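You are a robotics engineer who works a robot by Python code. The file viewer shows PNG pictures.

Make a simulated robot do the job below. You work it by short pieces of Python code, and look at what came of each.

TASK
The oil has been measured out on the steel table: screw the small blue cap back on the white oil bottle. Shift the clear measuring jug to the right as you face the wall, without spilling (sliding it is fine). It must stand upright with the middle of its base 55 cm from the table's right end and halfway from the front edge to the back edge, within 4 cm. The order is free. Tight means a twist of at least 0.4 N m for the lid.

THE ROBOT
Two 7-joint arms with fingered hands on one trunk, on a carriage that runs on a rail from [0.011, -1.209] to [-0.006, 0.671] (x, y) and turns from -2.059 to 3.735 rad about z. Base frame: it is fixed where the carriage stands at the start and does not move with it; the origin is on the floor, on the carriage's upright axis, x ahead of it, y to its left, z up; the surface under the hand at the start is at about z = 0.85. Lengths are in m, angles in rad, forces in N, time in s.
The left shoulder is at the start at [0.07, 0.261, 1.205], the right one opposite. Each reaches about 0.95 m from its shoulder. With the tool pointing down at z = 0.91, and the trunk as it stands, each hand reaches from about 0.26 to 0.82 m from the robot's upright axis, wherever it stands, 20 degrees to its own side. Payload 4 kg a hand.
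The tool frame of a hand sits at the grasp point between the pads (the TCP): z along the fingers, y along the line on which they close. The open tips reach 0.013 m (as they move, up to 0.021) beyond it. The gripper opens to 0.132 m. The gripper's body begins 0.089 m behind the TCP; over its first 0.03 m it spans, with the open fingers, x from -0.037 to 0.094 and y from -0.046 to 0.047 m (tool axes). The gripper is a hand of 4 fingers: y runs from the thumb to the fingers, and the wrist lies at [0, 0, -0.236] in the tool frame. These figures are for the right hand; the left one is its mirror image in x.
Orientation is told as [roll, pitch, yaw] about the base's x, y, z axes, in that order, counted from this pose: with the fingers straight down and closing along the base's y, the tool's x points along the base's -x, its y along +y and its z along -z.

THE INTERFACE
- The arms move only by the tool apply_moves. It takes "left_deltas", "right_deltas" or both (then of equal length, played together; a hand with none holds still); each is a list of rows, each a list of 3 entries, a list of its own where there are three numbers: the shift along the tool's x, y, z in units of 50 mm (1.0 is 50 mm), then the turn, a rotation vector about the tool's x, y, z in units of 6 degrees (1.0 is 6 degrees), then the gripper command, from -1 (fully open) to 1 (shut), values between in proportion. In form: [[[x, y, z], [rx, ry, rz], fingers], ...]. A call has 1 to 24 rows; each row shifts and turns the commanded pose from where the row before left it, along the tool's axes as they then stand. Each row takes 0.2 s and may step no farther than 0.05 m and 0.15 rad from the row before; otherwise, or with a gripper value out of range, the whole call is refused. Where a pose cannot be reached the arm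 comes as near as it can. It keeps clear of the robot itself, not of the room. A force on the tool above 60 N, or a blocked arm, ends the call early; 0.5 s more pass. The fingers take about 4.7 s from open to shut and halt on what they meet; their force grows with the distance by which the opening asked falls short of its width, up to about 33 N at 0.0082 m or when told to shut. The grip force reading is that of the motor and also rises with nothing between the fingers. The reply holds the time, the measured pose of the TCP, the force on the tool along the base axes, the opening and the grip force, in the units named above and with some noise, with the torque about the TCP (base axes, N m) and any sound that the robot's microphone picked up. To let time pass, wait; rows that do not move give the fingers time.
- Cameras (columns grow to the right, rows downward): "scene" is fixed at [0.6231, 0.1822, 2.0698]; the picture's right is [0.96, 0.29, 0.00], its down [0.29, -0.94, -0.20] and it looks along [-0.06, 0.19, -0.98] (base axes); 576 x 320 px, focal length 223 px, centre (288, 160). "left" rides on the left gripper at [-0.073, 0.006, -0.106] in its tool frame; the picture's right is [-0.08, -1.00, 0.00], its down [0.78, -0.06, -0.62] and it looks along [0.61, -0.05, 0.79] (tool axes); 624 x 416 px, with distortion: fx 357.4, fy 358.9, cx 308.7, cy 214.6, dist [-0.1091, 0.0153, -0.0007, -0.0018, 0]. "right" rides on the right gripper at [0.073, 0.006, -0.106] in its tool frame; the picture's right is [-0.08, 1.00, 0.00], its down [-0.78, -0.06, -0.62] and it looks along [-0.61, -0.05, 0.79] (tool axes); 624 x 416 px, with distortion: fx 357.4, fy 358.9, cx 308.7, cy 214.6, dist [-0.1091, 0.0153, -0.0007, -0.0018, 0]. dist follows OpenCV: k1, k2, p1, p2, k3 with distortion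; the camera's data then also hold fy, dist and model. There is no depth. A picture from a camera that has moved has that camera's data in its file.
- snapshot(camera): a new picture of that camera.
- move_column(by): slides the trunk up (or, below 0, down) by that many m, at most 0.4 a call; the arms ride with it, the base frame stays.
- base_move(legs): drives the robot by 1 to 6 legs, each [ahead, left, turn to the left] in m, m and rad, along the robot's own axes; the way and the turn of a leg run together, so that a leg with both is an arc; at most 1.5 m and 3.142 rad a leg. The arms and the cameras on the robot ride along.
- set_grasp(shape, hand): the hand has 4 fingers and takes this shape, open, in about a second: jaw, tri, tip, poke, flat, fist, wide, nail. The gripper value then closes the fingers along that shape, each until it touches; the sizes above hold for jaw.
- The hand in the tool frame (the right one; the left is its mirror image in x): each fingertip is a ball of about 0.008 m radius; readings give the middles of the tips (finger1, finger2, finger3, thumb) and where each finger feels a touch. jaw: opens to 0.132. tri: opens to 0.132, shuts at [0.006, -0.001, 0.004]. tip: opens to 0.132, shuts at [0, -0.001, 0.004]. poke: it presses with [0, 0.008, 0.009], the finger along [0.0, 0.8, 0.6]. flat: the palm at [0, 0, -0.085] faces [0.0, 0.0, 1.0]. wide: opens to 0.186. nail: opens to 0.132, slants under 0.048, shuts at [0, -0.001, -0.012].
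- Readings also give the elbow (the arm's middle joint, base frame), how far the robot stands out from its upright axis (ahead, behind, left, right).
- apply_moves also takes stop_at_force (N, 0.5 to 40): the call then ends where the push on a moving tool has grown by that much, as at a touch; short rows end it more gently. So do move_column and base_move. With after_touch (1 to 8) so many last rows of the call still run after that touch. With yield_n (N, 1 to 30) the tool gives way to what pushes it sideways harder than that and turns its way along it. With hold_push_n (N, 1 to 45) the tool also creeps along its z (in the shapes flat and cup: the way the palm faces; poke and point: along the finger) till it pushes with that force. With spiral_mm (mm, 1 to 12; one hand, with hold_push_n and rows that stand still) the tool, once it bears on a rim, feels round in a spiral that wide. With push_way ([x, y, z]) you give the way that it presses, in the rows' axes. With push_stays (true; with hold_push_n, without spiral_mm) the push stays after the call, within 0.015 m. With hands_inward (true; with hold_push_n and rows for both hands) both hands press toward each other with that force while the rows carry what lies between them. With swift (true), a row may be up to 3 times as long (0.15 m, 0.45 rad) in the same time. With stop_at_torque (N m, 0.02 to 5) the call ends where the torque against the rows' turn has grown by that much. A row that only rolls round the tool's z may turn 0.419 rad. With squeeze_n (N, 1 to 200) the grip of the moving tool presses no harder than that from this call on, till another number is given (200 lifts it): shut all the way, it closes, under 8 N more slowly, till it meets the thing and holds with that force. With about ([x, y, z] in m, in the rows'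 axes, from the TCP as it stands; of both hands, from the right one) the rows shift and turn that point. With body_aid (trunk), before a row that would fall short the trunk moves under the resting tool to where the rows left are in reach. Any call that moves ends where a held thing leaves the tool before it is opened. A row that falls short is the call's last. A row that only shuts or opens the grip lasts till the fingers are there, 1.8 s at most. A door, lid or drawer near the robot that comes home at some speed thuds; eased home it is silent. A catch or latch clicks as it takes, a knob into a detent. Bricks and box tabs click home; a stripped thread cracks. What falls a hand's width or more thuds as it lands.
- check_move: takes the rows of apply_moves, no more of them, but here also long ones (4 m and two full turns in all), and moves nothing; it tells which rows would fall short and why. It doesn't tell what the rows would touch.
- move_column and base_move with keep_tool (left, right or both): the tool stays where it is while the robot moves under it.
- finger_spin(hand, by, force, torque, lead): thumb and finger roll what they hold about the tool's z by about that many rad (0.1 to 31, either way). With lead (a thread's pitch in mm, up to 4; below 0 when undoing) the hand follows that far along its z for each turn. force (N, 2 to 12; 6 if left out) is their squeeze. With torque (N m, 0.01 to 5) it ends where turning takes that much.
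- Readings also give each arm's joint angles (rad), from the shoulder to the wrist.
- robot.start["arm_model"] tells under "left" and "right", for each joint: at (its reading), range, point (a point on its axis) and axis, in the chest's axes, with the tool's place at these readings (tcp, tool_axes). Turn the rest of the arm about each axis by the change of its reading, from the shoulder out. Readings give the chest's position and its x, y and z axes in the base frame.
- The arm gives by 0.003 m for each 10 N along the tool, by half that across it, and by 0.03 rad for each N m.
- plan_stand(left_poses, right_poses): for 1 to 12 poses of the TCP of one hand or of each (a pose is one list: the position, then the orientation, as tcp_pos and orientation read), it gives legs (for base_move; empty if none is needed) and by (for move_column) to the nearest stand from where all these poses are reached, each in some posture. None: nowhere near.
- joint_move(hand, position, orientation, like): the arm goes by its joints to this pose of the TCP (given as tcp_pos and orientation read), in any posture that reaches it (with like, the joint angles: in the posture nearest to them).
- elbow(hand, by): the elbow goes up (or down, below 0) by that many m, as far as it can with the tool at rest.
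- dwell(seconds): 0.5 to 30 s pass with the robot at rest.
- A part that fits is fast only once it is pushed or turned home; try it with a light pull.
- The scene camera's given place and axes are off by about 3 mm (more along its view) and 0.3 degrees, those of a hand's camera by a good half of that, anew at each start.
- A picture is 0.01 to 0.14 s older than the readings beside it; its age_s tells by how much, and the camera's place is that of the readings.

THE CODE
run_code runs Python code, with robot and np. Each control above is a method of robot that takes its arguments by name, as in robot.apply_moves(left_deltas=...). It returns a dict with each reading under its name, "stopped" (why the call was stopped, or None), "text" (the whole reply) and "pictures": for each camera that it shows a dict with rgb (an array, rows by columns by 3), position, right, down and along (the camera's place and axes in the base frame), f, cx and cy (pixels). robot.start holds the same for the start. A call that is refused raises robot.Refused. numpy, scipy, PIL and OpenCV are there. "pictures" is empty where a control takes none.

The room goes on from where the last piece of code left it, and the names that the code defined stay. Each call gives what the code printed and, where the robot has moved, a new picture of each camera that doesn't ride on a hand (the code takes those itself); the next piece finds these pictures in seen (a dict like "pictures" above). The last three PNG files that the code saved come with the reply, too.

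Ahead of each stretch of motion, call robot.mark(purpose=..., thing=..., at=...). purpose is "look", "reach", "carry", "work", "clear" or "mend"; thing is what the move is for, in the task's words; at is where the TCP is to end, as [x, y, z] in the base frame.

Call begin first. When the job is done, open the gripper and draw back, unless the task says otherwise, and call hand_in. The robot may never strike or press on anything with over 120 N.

Request:
begin()

```text
The code runs in /workdir/runs/start0.
time_s: 0.0
left_tcp_pos: [0.4162, 0.4725, 1.1988]
left_orientation: [0.0, 0.0, 0.001]
left_contact_force: [0.3, -0.5, 0.1]
left_wrist_torque: [0.03, -0.03, -0.01]
left_opening: 0.1316
left_grip_force: 0.1
left_shape: jaw
left_fingertips: [[-0.0225, 0.0744, 0.0056], [0.0001, 0.074, 0.0053], [0.0236, 0.074, 0.0046], [0.0002, -0.0761, 0.0043]]
left_joint angles: [-0.021, 2.084, 0.201, 1.714, -1.037, 1.651, -1.347]
left_elbow: [0.1072, 0.5826, 1.3923]
right_tcp_pos: [0.4845, 0.017, 1.155]
right_orientation: [0.0, 0.001, 0.002]
right_contact_force: [0.5, -0.1, 0.2]
right_wrist_torque: [0.0, 0.0, -0.02]
right_opening: 0.1321
right_grip_force: 0.0
right_shape: jaw
right_fingertips: [[0.0233, 0.0734, 0.0047], [-0.0002, 0.0741, 0.0052], [-0.0231, 0.0744, 0.0053], [-0.0001, -0.0748, 0.0042]]
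right_joint angles: [1.794, 0.176, -1.353, 1.424, -1.384, 1.852, 2.869]
right_elbow: [0.4304, -0.2977, 1.2941]
trunk travel left (down, up): [-0.682, 0.258]
robot x, y, heading: [0.0014, -0.0007, -0.001]
stands out: [0.592, 0.219, 0.882, 1.42]
chest position: [0.0009, -0.0004, 1.2055]
chest axes: [[1.0, 0.0, 0.0], [0.0, 1.0, 0.0], [0.0, 0.0, 1.0]]
at 0 s; pictures: scene
```

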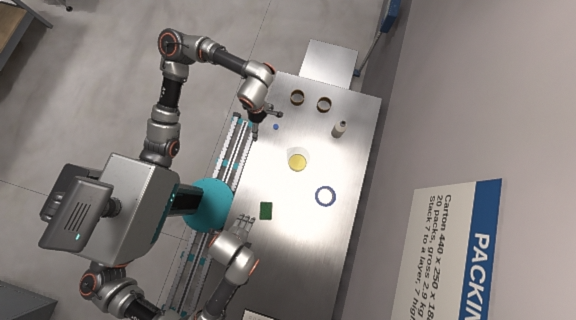

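```python
from PIL import Image
import cv2, json
print(robot.start.keys())
print({k:v for k,v in robot.start.items() if k not in ('pictures','text')})
def save(p,name,scale=1,crop=None):
    im=Image.fromarray(np.asarray(p['rgb']).astype(np.uint8))
    if crop: im=im.crop(crop)
    im=im.resize((int(im.width*scale),int(im.height*scale)),Image.BICUBIC)
    im.save(name)
S=robot.snapshot(camera='scene');
print(S.keys())
sc=S['pictures']['scene']
print({k:v for k,v in sc.items() if k!='rgb'})
save(sc,'s.png',5,(210,30,410,320))
L=robot.snapshot(camera='left')['pictures']['left'];R=robot.snapshot(camera='right')['pictures']['right']
save(L,'l.png',2);save(R,'r.png',2)
for p in (L,R): print({k:v for k,v in p.items() if k!='rgb'})
```

```text
dict_keys(['stopped', 'text', 'time_s', 'left_tcp_pos', 'left_orientation', 'left_contact_force', 'left_wrist_torque', 'left_opening', 'left_grip_force', 'left_shape', 'left_fingertips', 'left_joint angles', 'left_elbow', 'right_tcp_pos', 'right_orientation', 'right_contact_force', 'right_wrist_torque', 'right_opening', 'right_grip_force', 'right_shape', 'right_fingertips', 'right_joint angles', 'right_elbow', 'trunk travel left (down, up)', 'robot x, y, heading', 'stands out', 'chest position', 'chest axes', 'pictures', 'arm_model'])
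{'stopped': None, 'time_s': 0.0, 'left_tcp_pos': [0.4162, 0.4725, 1.1988], 'left_orientation': [0.0, 0.0, 0.001], 'left_contact_force': [0.3, -0.5, 0.1], 'left_wrist_torque': [0.03, -0.03, -0.01], 'left_opening': 0.1316, 'left_grip_force': 0.1, 'left_shape': 'jaw', 'left_fingertips': [[-0.0225, 0.0744, 0.0056], [0.0001, 0.074, 0.0053], [0.0236, 0.074, 0.0046], [0.0002, -0.0761, 0.0043]], 'left_joint angles': [-0.021, 2.084, 0.201, 1.714, -1.037, 1.651, -1.347], 'left_elbow': [0.1072, 0.5826, 1.3923], 'right_tcp_pos': [0.4845, 0.017, 1.155], 'right_orientation': [0.0, 0.001, 0.002], 'right_contact_force': [0.5, -0.1, 0.2], 'right_wrist_torque': [0.0, 0.0, -0.02], 'right_opening': 0.1321, 'right_grip_force': 0.0, 'right_shape': 'jaw', 'right_fingertips': [[0.0233, 0.0734, 0.0047], [-0.0002, 0.0741, 0.0052], [-0.0231, 0.0744, 0.0053], [-0.0001, -0.0748, 0.0042]], 'right_joint angles': [1.794, 0.176, -1.353, 1.424, -1.384, 1.852, 2.869], 'right_elbow': [0.4304, -0.2977, 1.2941], 'trunk travel left (down, up)': [-0.682, 0.258], 'robot x, y, heading': [0.0014, -0.0007, -0.001], 'stands out': [0.592, 0.219, 0.882, 1.42], 'chest position': [0.0009, -0.0004, 1.2055], 'chest axes': [[1.0, 0.0, 0.0], [0.0, 1.0, 0.0], [0.0, 0.0, 1.0]], 'arm_model': {'left': {'at': [-0.02129, 2.0834, 0.20054, 1.71444, -1.0369, 1.65178, -1.3467], 'range': [[-1.15192, 2.96706], [-0.40143, 2.56563], [-2.56563, 2.56563], [0.03491, 2.51327], [-2.86234, 2.86234], [-2.00713, 2.00713], [-3.00197, 3.00197]], 'point': [[0.07, 0.1879, 0.0], [0.07, 0.261, 0.0], [0.0712, 0.3584, 0.0548], [0.1047, 0.5826, 0.1875], [0.2122, 0.5858, 0.2119], [0.4162, 0.4729, 0.2301], [0.4162, 0.4729, 0.1751]], 'axis': [[0.0, -1.0, 0.0], [0.9998, 0.0, -0.0213], [-0.0104, -0.8714, -0.4904], [0.1809, 0.4807, -0.858], [-0.9718, 0.2214,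 -0.0809], [0.2222, 0.975, 0.0], [0.0, 0.0, 1.0]], 'slides': [False, False, False, False, False, False, False], 'tcp': [0.4162, 0.4729, -0.0062], 'tool_axes': [[-1.0, -0.0001, 0.0], [-0.0001, 1.0, 0.0], [0.0, 0.0, -1.0]]}, 'right': {'at': [1.79333, 0.1768, -1.35246, 1.42436, -1.3837, 1.85267, 2.86915], 'range': [[-1.15192, 2.96706], [-0.40143, 2.56563], [-2.56563, 2.56563], [0.03491, 2.51327], [-2.86234, 2.86234], [-2.00713, 2.00713], [-3.00197, 3.00197]], 'point': [[0.07, -0.1879, 0.0], [0.07, -0.261, 0.0], [0.1773, -0.2807, 0.0243], [0.4315, -0.2965, 0.0888], [0.488, -0.2085, 0.1238], [0.4837, 0.0167, 0.1863], [0.4837, 0.0167, 0.1313]], 'axis': [[0.0, -1.0, 0.0], [0.2208, 0.0, -0.9753], [0.9601, -0.176, 0.2173], [-0.2527, -0.2133, 0.9437], [0.2585, 0.9251, 0.2783], [-0.9631, 0.2691, 0.0001], [0.0, 0.0002, -1.0]], 'slides': [False, False, False, False, False, False, False], 'tcp': [0.4837, 0.0168, -0.05], 'tool_axes': [[-1.0, -0.0001, 0.0], [-0.0001, 1.0, 0.0002], [0.0, 0.0002, -1.0]]}}}
dict_keys(['stopped', 'text', 'taken', 'pictures'])
{'position': array([0.6231, 0.1822, 2.0698]), 'right': array([0.9562, 0.2927, 0.    ]), 'down': array([ 0.2867, -0.9367, -0.2011]), 'along': array([-0.0588,  0.1923, -0.9796]), 'f': 222.8, 'cx': 288.0, 'cy': 160.0, 'age_s': 0.071}
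{'position': array([0.49  , 0.4778, 1.3051]), 'right': array([ 7.71e-02, -9.97e-01,  5.00e-04]), 'down': array([-0.7847, -0.0604,  0.6169]), 'along': array([-0.6151, -0.0479, -0.787 ]), 'f': 357.4, 'cx': 308.7, 'cy': 214.6, 'fy': 358.9, 'dist': array([-0.1091,  0.0153, -0.0007, -0.0018,  0.    ]), 'model': 'radial', 'age_s': 0.017}
{'position': array([0.4105, 0.0236, 1.2604]), 'right': array([ 7.68e-02,  9.97e-01, -7.00e-04]), 'down': array([ 0.7843, -0.06  ,  0.6174]), 'along': array([ 0.6156, -0.048 , -0.7865]), 'f': 357.4, 'cx': 308.7, 'cy': 214.6, 'fy': 358.9, 'dist': array([-0.1091,  0.0153, -0.0007, -0.0018,  0.    ]), 'model': 'radial', 'age_s': 0.023}
at 0 s; pictures: s.png, l.png, r.png
```

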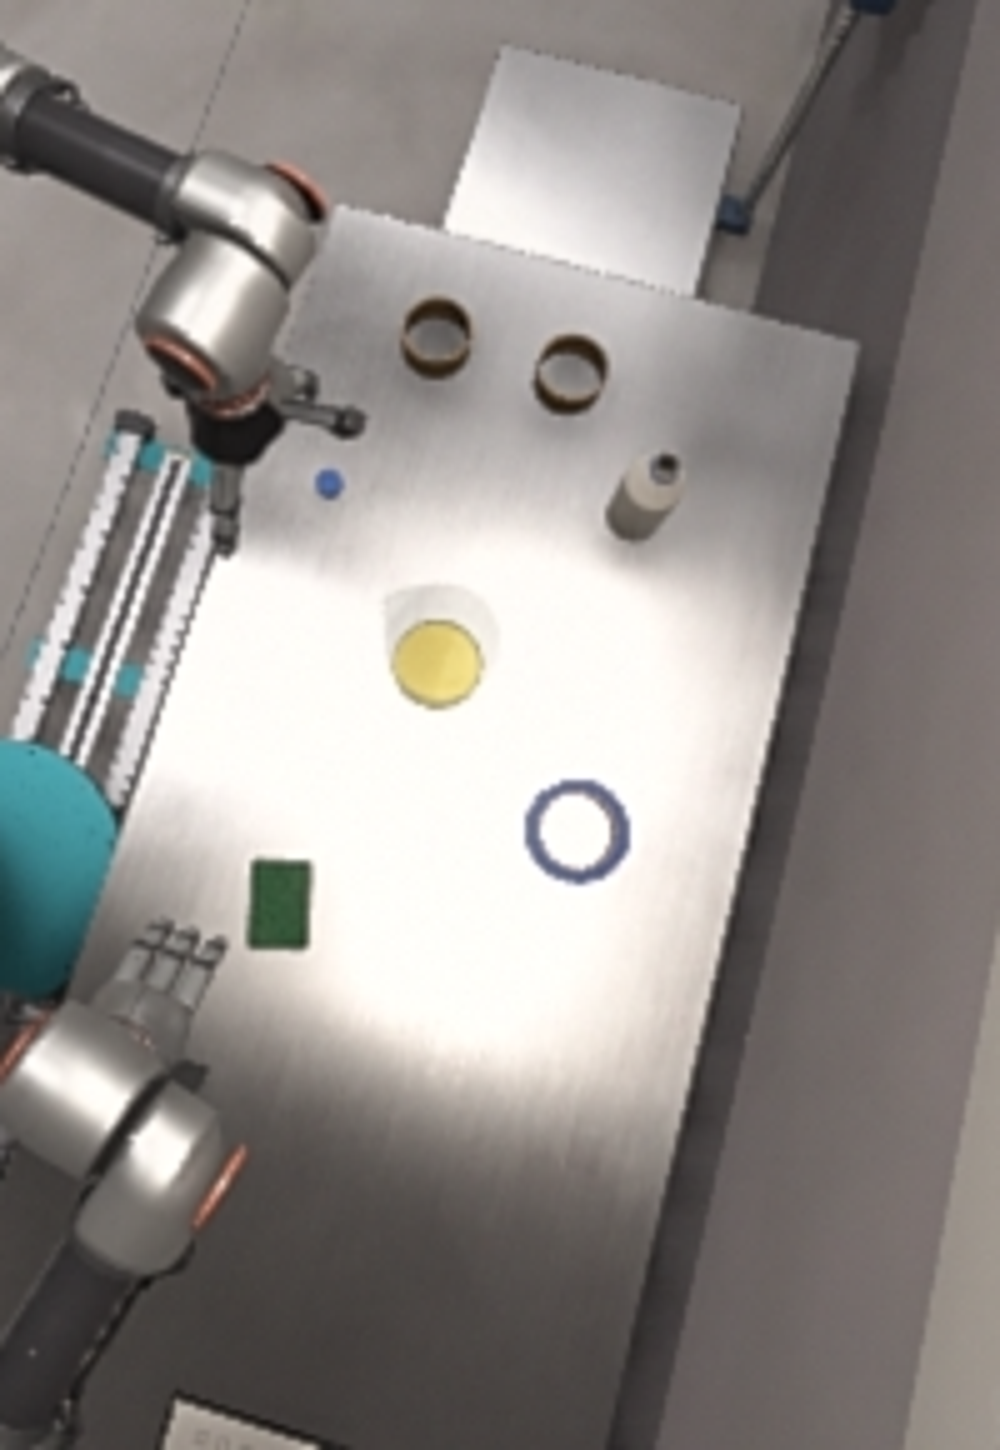

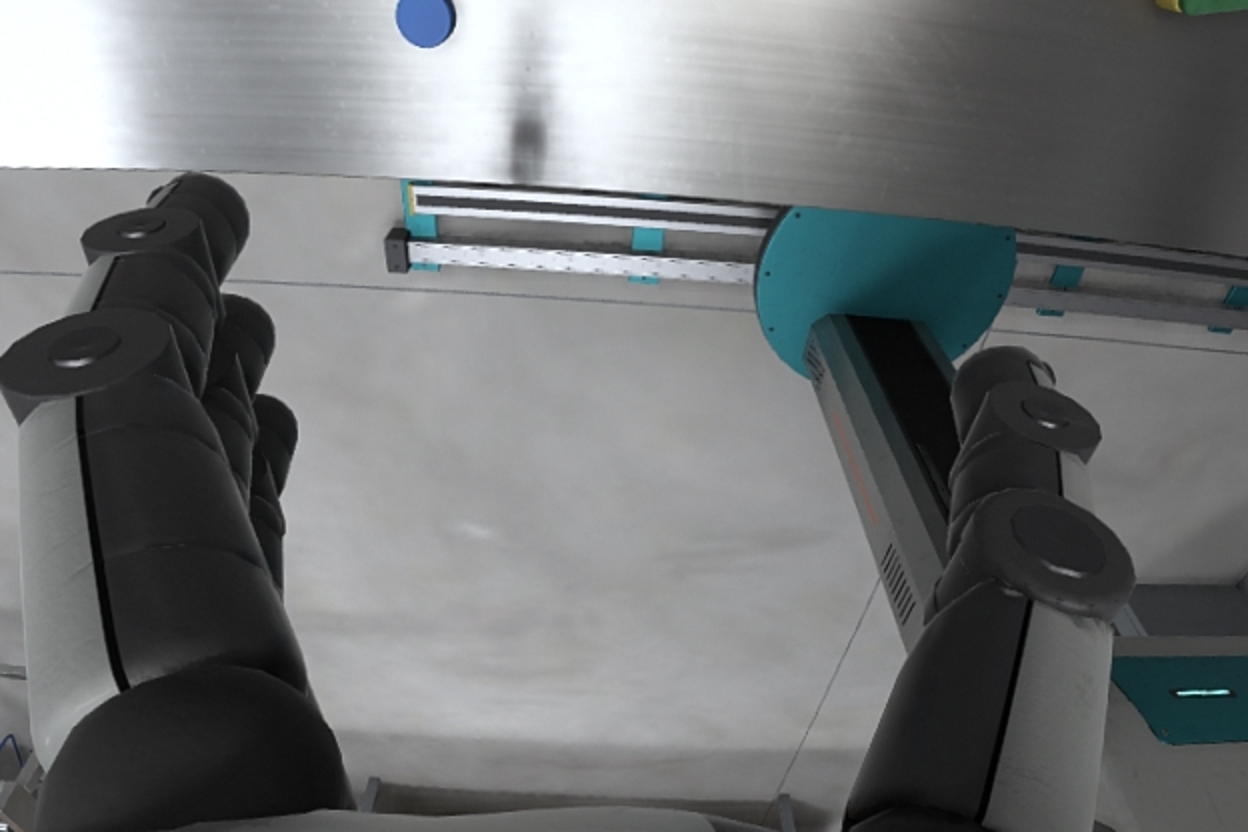

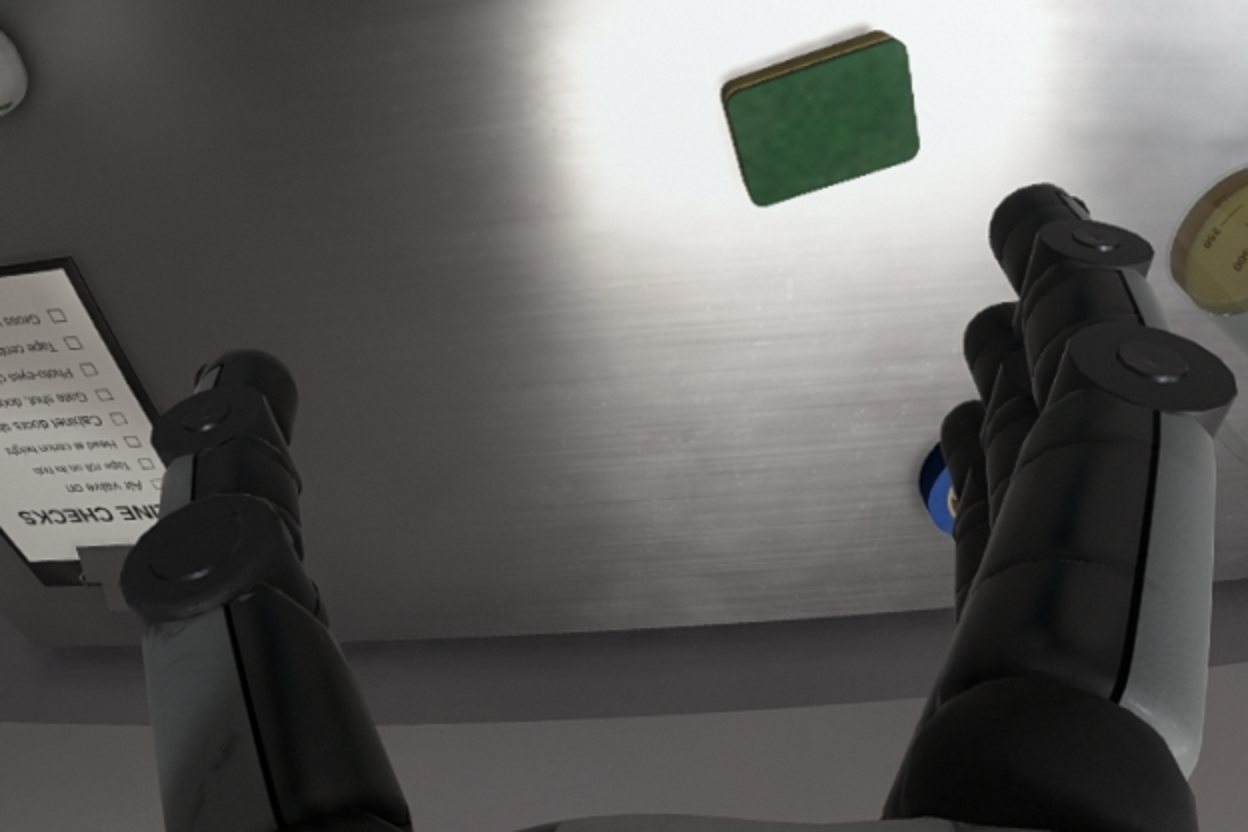

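```python
def ray(p,u,v):
    K=np.array([[p['f'],0,p['cx']],[0,p.get('fy',p['f']),p['cy']],[0,0,1.]])
    d=np.array(p.get('dist',np.zeros(5)),float)
    x,y=cv2.undistortPointsIter(np.array([[[u,v]]],float),K,d,None,None,(3,100,1e-10))[0,0]
    r=np.array(p['right'])*x+np.array(p['down'])*y+np.array(p['along'])
    return np.array(p['position']),r/np.linalg.norm(r)
def hit(p,u,v,z=0.85):
    o,r=ray(p,u,v); return o+r*(z-o[2])/r[2]
def proj(p,X):
    X=np.atleast_2d(np.array(X,float))-np.array(p['position'])
    c=np.stack([X@np.array(p['right']),X@np.array(p['down']),X@np.array(p['along'])],1)
    K=np.array([[p['f'],0,p['cx']],[0,p.get('fy',p['f']),p['cy']],[0,0,1.]])
    d=np.array(p.get('dist',np.zeros(5)),float)
    return cv2.projectPoints(c,np.zeros(3),np.zeros(3),K,d)[0][:,0]
def tri(obs):
    A=np.zeros((3,3));b=np.zeros(3)
    for p,u,v in obs:
        o,r=ray(p,u,v);M=np.eye(3)-np.outer(r,r);A+=M;b+=M@o
    X=np.linalg.solve(A,b)
    return X,[np.round(proj(p,X)[0]-[u,v],1) for p,u,v in obs]
np.set_printoptions(precision=4,suppress=True,linewidth=150)
def c5(x,y): return (210+(x+.5)/5-.5,30+(y+.5)/5-.5)
for n,xy in dict(FL=(338,206),BL=(858,342),B2=(612,1440),F2=(120,820),F3=(65,995),cap=(329,483),jug=(437,663),bot=(636,512),tape=(577,831),sponge=(280,903),r1=(436,343),r2=(570,380),clip=(177,1395)).items():
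    print(n,hit(sc,*c5(*xy)))
for xy in [(50,648),(345,642),(950,608),(1240,578),(70,258),(45,585),(20,90)]:
    print(xy,hit(R,xy[0]/2,xy[1]/2))
for xy in [(0,168),(400,178),(800,206),(1240,258),(425,18)]:
    print(xy,hit(L,xy[0]/2,xy[1]/2))
print(tri([(sc,*c5(329,483)),(L,212,9)]))
def enh(p,name,scale,crop,lo=None,hi=None):
    a=np.asarray(p['rgb']).astype(float)[crop[1]:crop[3],crop[0]:crop[2]]
    lo=np.percentile(a,1) if lo is None else lo; hi=np.percentile(a,99) if hi is None else hi
    a=np.clip((a-lo)/(hi-lo),0,1)*255
    im=Image.fromarray(a.astype(np.uint8)); im.resize((im.width*scale,im.height*scale),Image.BICUBIC).save(name)
def avg(cam,n=8):
    ps=[robot.snapshot(camera=cam)['pictures'][cam] for i in range(n)]
    p=dict(ps[-1]); p['rgb']=np.mean([np.asarray(q['rgb']).astype(float) for q in ps],0)
    for k in ('position','right','down','along'): p[k]=np.mean([q[k] for q in ps],0)
    return p
R0=avg('right');sc0=avg('scene');L0=avg('left')
enh(R0,'r.png',6,(0,230,180,390),40,110)
save(sc0,'s.png',10,(260,80,370,190))
save(sc0,'s2.png',3)
```

```text
FL [0.3247 0.9326 0.85  ]
BL [0.9683 0.9421 0.85  ]
B2 [ 0.985  -0.2663  0.85  ]
F2 [0.3223 0.1575 0.85  ]
F3 [ 0.3289 -0.031   0.85  ]
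cap [0.4221 0.5907 0.85  ]
jug [0.6015 0.4244 0.85  ]
bot [0.7696 0.6604 0.85  ]
tape [0.7992 0.2912 0.85  ]
sponge [0.5156 0.1249 0.85  ]
r1 [0.4903 0.7944 0.85  ]
r2 [0.6545 0.7954 0.85  ]
clip [ 0.566  -0.3533  0.85  ]
(50, 648) [ 0.9823 -0.63    0.85  ]
(345, 642) [ 0.9757 -0.2887  0.85  ]
(950, 608) [0.9695 0.2963 0.85  ]
(1240, 578) [0.9642 0.597  0.85  ]
(70, 258) [ 0.5636 -0.3466  0.85  ]
(45, 585) [ 0.8805 -0.568   0.85  ]
(20, 90) [ 0.4599 -0.3241  0.85  ]
(0, 168) [0.3257 0.8849 0.85  ]
(400, 178) [0.3282 0.6058 0.85  ]
(800, 206) [0.3294 0.3441 0.85  ]
(1240, 258) [0.3299 0.0002 0.85  ]
(425, 18) [0.4241 0.5832 0.85  ]
(array([0.4338, 0.5677, 0.9188]), [array([0.1, 0. ]), array([0. , 0.4])])
at 0 s; pictures: r.png, s.png, s2.png
```

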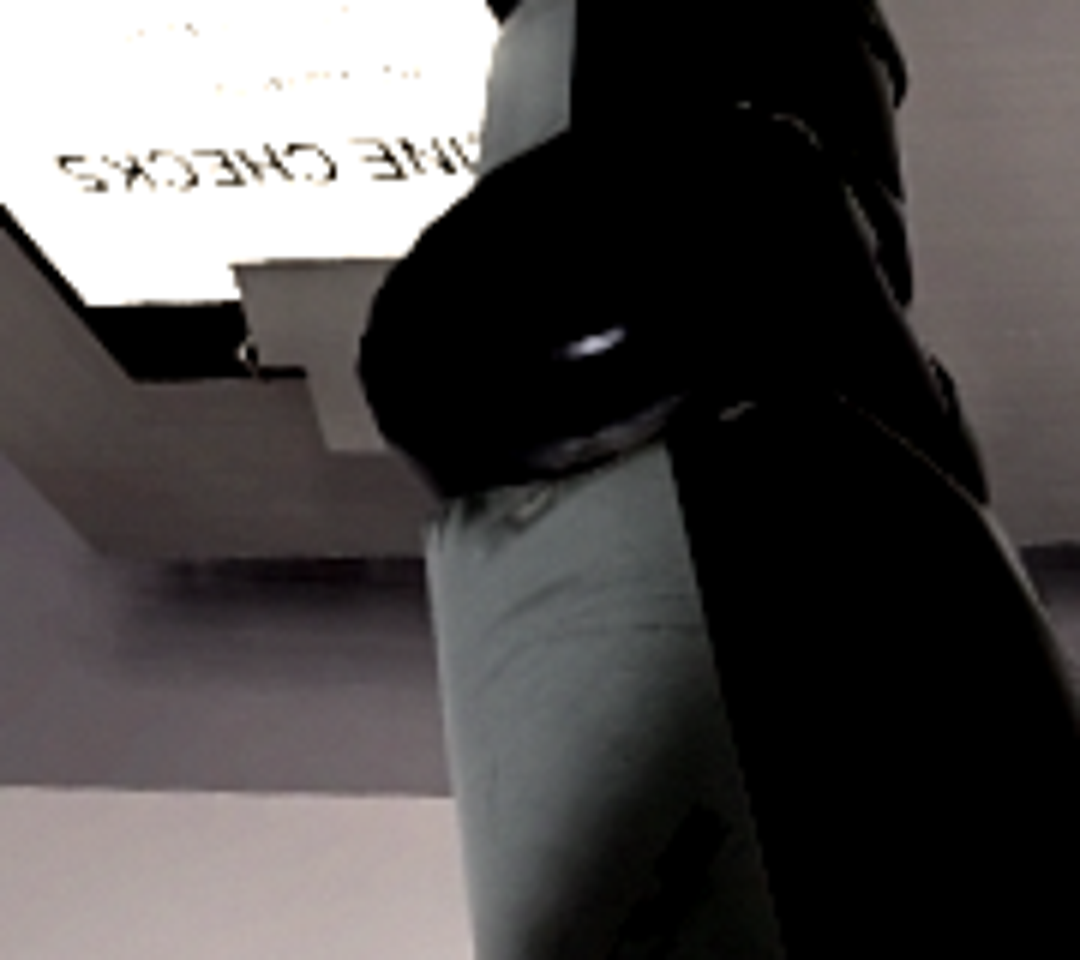

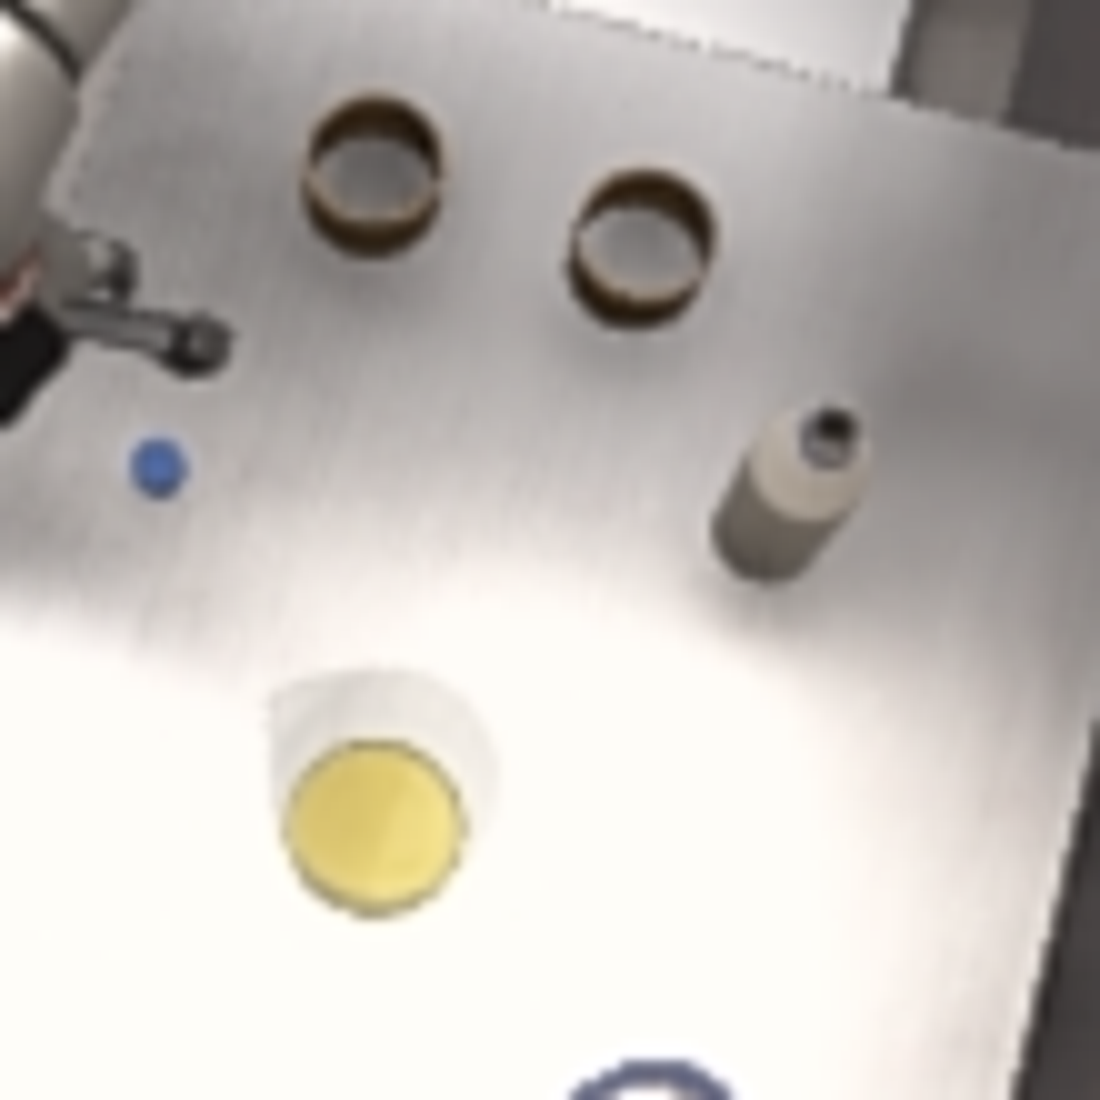

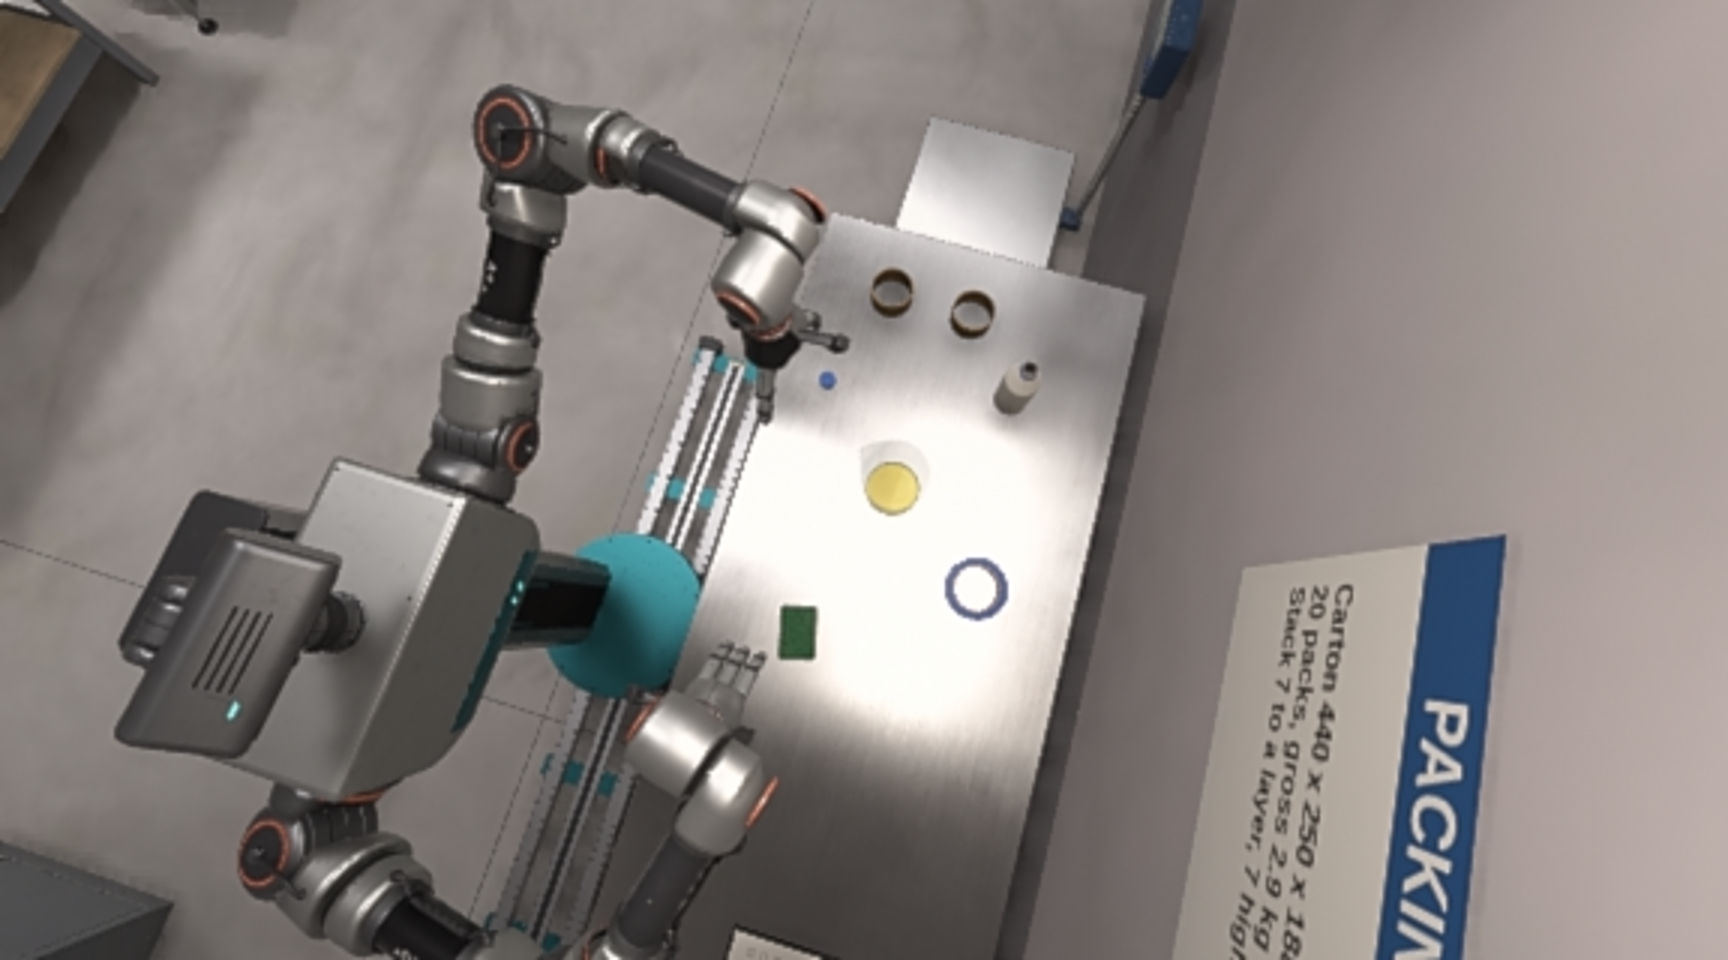

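```python
print(hit(R0,16.2,322),hit(R0,0,305))
enh(sc0,'s.png',16,(272,135,328,190),215,255)
enh(R0,'r.png',6,(540,60,624,260),40,160)
enh(L0,'l.png',12,(180,0,250,50),0,255)
def c10(x,y): return (260+(x+.5)/10-.5,80+(y+.5)/10-.5)
for z in (0.85,0.9,0.95,1.0,1.02,1.05):
    print(z,'neck',hit(sc0,*c10(833,427),z),'rim',hit(sc0,*c10(385,780),z),'spout',hit(sc0,*c10(265,697),z),'oil',hit(sc0,*c10(375,826),z))
print(hit(sc0,*c10(765,527)))
```

```text
[ 0.9753 -0.6481  0.85  ] [ 0.918 -0.649  0.85 ]
0.85 neck [0.7883 0.728  0.85  ] rim [0.5996 0.4515 0.85  ] spout [0.5212 0.4777 0.85  ] oil [0.6017 0.4247 0.85  ]
0.9 neck [0.7815 0.7056 0.9   ] rim [0.6006 0.4405 0.9   ] spout [0.5254 0.4656 0.9   ] oil [0.6026 0.4148 0.9   ]
0.95 neck [0.7747 0.6832 0.95  ] rim [0.6015 0.4294 0.95  ] spout [0.5296 0.4534 0.95  ] oil [0.6035 0.4048 0.95  ]
1.0 neck [0.768  0.6609 1.    ] rim [0.6025 0.4184 1.    ] spout [0.5338 0.4413 1.    ] oil [0.6044 0.3949 1.    ]
1.02 neck [0.7652 0.6519 1.02  ] rim [0.6029 0.414  1.02  ] spout [0.5354 0.4365 1.02  ] oil [0.6047 0.3909 1.02  ]
1.05 neck [0.7612 0.6385 1.05  ] rim [0.6035 0.4074 1.05  ] spout [0.5379 0.4292 1.05  ] oil [0.6052 0.385  1.05  ]
[0.7659 0.6577 0.85  ]
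at 0 s; pictures: s.png, r.png, l.png
```

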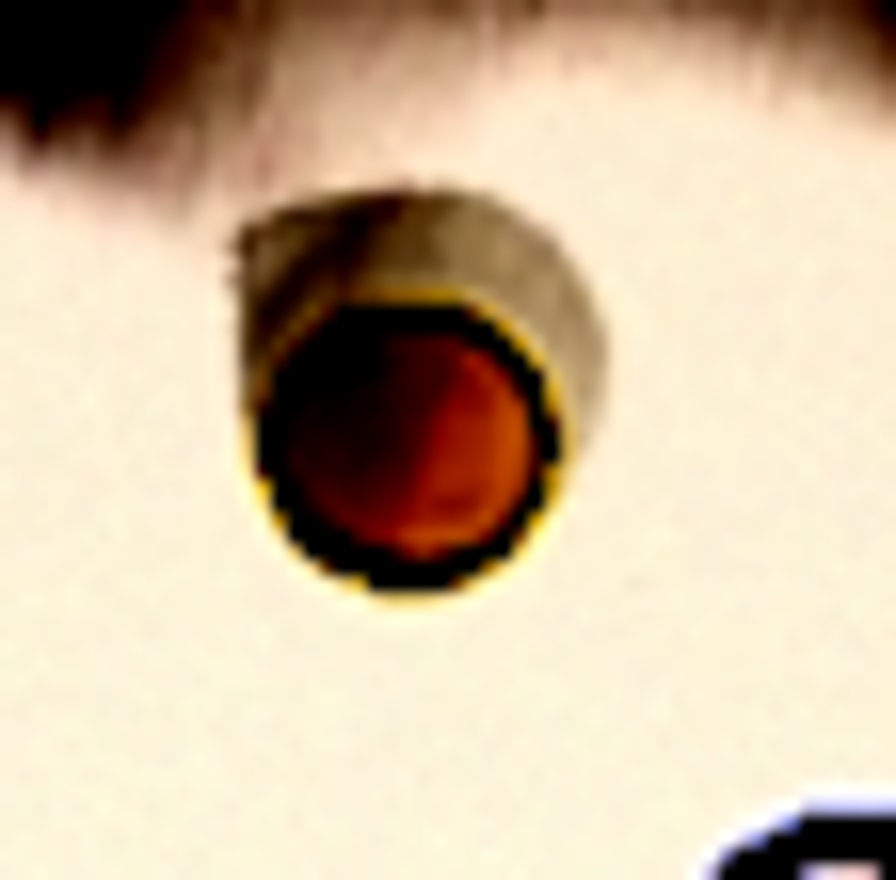

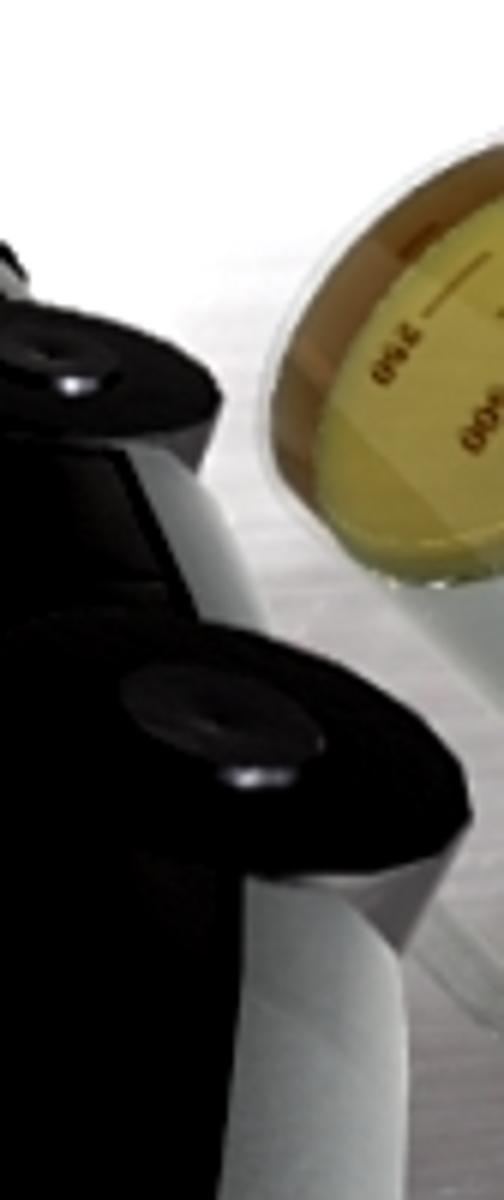

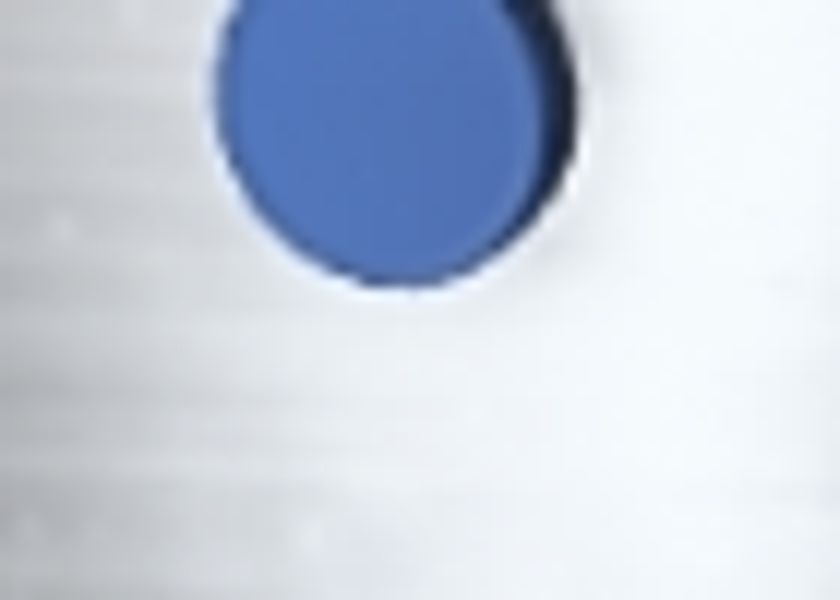

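```python
from scipy.spatial.transform import Rotation as Rot
R00=np.diag([-1.,1,-1])
def o2R(o): return Rot.from_euler('xyz',o).as_matrix()@R00
def R2o(M): return Rot.from_matrix(M@R00.T).as_euler('xyz')
def Rz(a): return Rot.from_rotvec([0,0,a]).as_matrix()
st=dict(robot.start)
def upd(r,show=True):
    global st
    st={**st,**r}
    if show: print(r['text'])
    return r
def pose(h): return np.array(st[h+'_tcp_pos']),o2R(st[h+'_orientation'])
def rows_from(p0,M0,poses,grips):
    rows=[];p,M=p0,M0
    if np.isscalar(grips): grips=[grips]*len(poses)
    for (q,N),g in zip(poses,grips):
        rows.append([(M.T@(q-p)/0.05).tolist(),(Rot.from_matrix(M.T@N).as_rotvec()/np.radians(6)).tolist(),float(g)])
        p,M=q,N
    return rows
def ease(n,a=0.3):
    t=(np.arange(n)+.5)/n; v=np.minimum(1,np.minimum(t,1-t)/a); v=np.sin(v*np.pi/2)
    return np.cumsum(v)/v.sum()
def bez(P,s):
    P=[np.array(x,float) for x in P]
    def f(t):
        Q=P
        while len(Q)>1: Q=[a*(1-t)+b*t for a,b in zip(Q[:-1],Q[1:])]
        return Q[0]
    T=np.linspace(0,1,300);X=np.array([f(t) for t in T]);l=np.r_[0,np.cumsum(np.linalg.norm(np.diff(X,axis=0),axis=1))]
    if l[-1]<1e-9: return [P[0]]*len(s)
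    return [f(np.interp(k*l[-1],l,T)) for k in s]
def slerp(M0,M1,s):
    v=Rot.from_matrix(M1@M0.T).as_rotvec()
    return [Rot.from_rotvec(v*k).as_matrix()@M0 for k in s]
def g4(w): return 1-2*w/0.132
robot.mark(purpose='reach',thing='clear measuring jug',at=[0.602,0.42,0.985])
upd(robot.base_move(legs=[[-0.003,0.36,0]]))
R1=avg('right',6);L1=avg('left',4);sc1=avg('scene',6)
save(R1,'r.png',2);save(L1,'l.png',1.5)
```

```text
time_s: 2.8
left_tcp_pos: [0.4134, 0.8397, 1.198]
left_orientation: [0.0, 0.0, 0.001]
left_contact_force: [-0.6, 0.0, -0.1]
left_wrist_torque: [0.02, -0.01, -0.02]
left_opening: 0.1316
left_grip_force: 0.1
left_shape: jaw
left_fingertips: [[-0.0225, 0.0744, 0.0056], [0.0001, 0.074, 0.0053], [0.0236, 0.074, 0.0046], [0.0002, -0.0761, 0.0043]]
left_joint angles: [-0.021, 2.084, 0.201, 1.714, -1.037, 1.651, -1.347]
left_elbow: [0.1019, 0.9483, 1.3937]
right_tcp_pos: [0.4818, 0.3832, 1.1548]
right_orientation: [0.0, 0.001, 0.002]
right_contact_force: [-0.2, 0.8, 0.8]
right_wrist_torque: [-0.01, -0.02, 0.04]
right_opening: 0.1321
right_grip_force: 0.1
right_shape: jaw
right_fingertips: [[0.0233, 0.0734, 0.0047], [-0.0002, 0.0741, 0.0052], [-0.0231, 0.0744, 0.0053], [-0.0001, -0.0748, 0.0042]]
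right_joint angles: [1.794, 0.176, -1.353, 1.424, -1.384, 1.852, 2.869]
right_elbow: [0.4307, 0.0665, 1.2896]
trunk travel left (down, up): [-0.682, 0.258]
robot x, y, heading: [-0.0014, 0.3648, 0.0]
stands out: [0.592, 0.218, 0.66, 1.786]
chest position: [-0.0029, 0.3671, 1.2046]
chest axes: [[1.0, 0.0001, -0.0002], [-0.0001, 1.0, -0.0009], [0.0002, 0.0009, 1.0]]
at 3 s; pictures: scene, r.png, l.png
```

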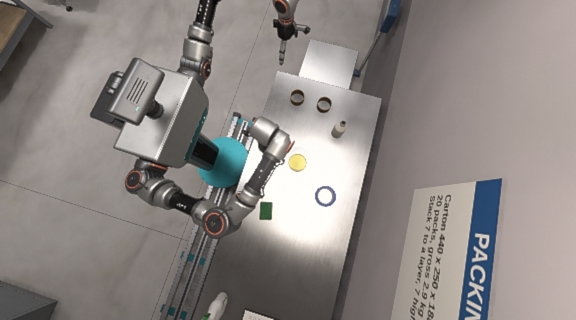

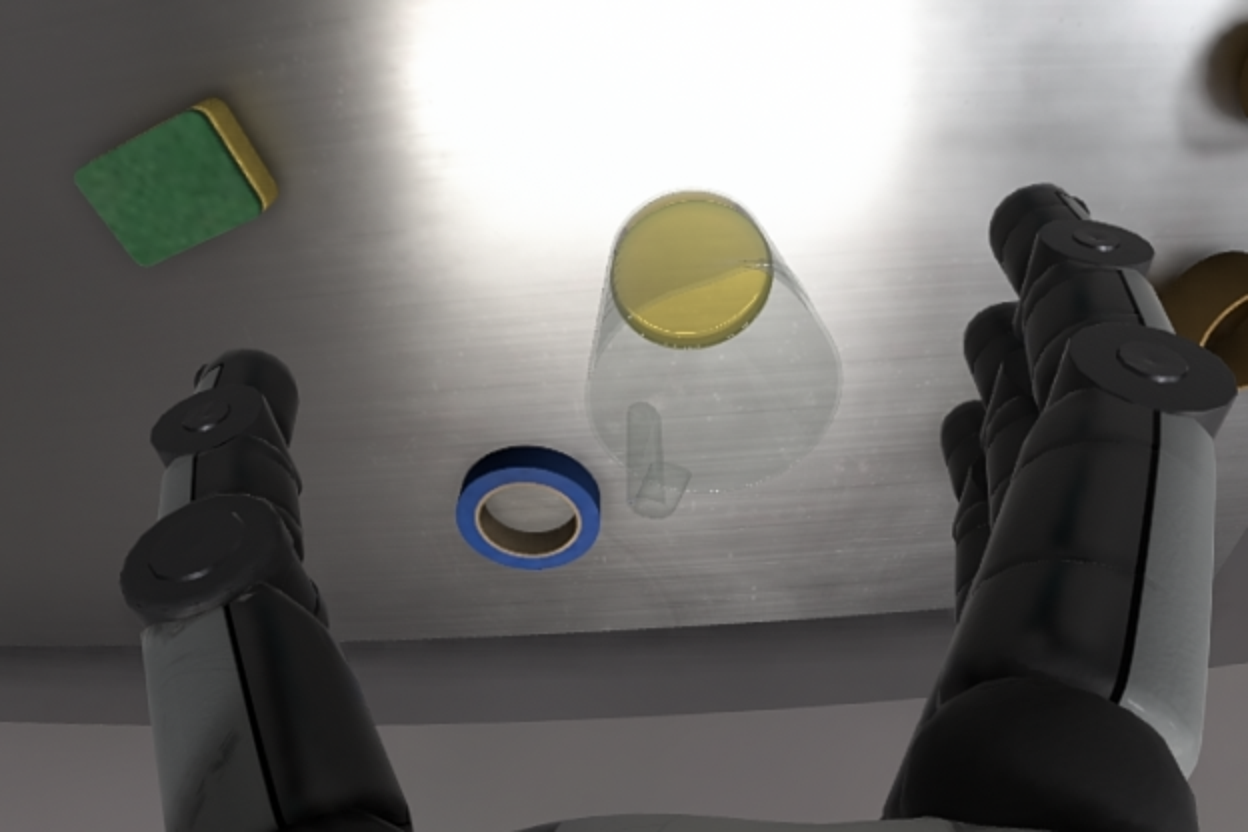

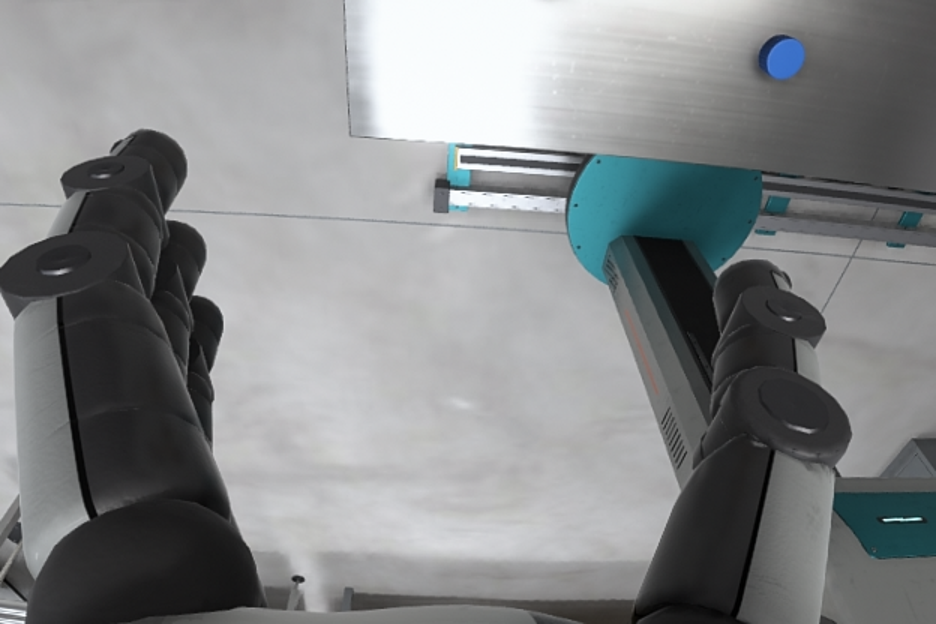

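```python
from scipy.optimize import least_squares
def h2(x,y,s=2): return ((x+.5)/s-.5,(y+.5)/s-.5)
def fitc(pts):
    pts=np.array(pts)[:,:2];A=np.c_[2*pts,np.ones(len(pts))];b=(pts**2).sum(1);s=np.linalg.lstsq(A,b,rcond=None)[0]
    r=np.sqrt(s[2]+s[0]**2+s[1]**2);return s[:2],r,np.std(np.linalg.norm(pts-s[:2],axis=1))
rim=[(587,400),(598,440),(625,470),(700,492),(745,488),(790,468),(825,430),(841,380),(832,340),(593,365)]
for z in (0.98,0.99,1.0,1.01): print(z,fitc([hit(R1,*h2(*p),z) for p in rim]))
base=[(612,245),(625,219),(655,196),(693,189),(730,197),(755,217)]
print(fitc([hit(R1,*h2(*p),0.85) for p in base]))
print('spout',tri([(R1,*h2(778,261)),(sc0,272+235/16-.5,135+232/16-.5)]))
print('sponge',tri([(R1,*h2(147,266)),(R0,*h2(760,207))]))
def circ(c,r,z,n=72):
    a=np.linspace(0,2*np.pi,n);return np.c_[c[0]+r*np.cos(a),c[1]+r*np.sin(a),np.full(n,z)]
from PIL import ImageDraw
def over(p,name,scale,crop,curves,lo=0,hi=255):
    enh(p,name,scale,crop,lo,hi);im=Image.open(name);d=ImageDraw.Draw(im)
    for C in curves:
        uv=(proj(p,C)-np.array(crop[:2])+.5)*scale-.5
        for u,v in uv: d.ellipse([u-1,v-1,u+1,v+1],fill=(255,0,0))
    im.save(name)
over(R1,'r.png',6,(275,80,440,270),[circ((0.6,0.42),0.056,1.0),circ((0.6,0.42),0.048,.85)],80,230)
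enh(L1,'l.png',16,(495,12,550,65),0,255)
print(hit(L1,*h2(351,135,1.5)))
save(sc1,'s.png',4,(170,170,390,320))
```

```text
0.98 (array([0.6125, 0.4211]), np.float64(0.061579491072787956), np.float64(0.0004453327956052972))
0.99 (array([0.6052, 0.42  ]), np.float64(0.05938648925395448), np.float64(0.0004294733655623413))
1.0 (array([0.5979, 0.419 ]), np.float64(0.0571934874351205), np.float64(0.00041361393551943174))
1.01 (array([0.5907, 0.4179]), np.float64(0.05500048561629026), np.float64(0.00039775450547649324))
(array([0.6045, 0.4192]), np.float64(0.05020758434388991), np.float64(0.00032305058395983466))
spout (array([0.5338, 0.4442, 0.9969]), [array([-0.9, -0. ]), array([ 0.1, -0.1])])
sponge (array([0.5617, 0.0913, 0.8754]), [array([-0. , -0.3]), array([0. , 0.4])])
[0.3261 0.9291 0.85  ]
at 3 s; pictures: r.png, l.png, s.png
```

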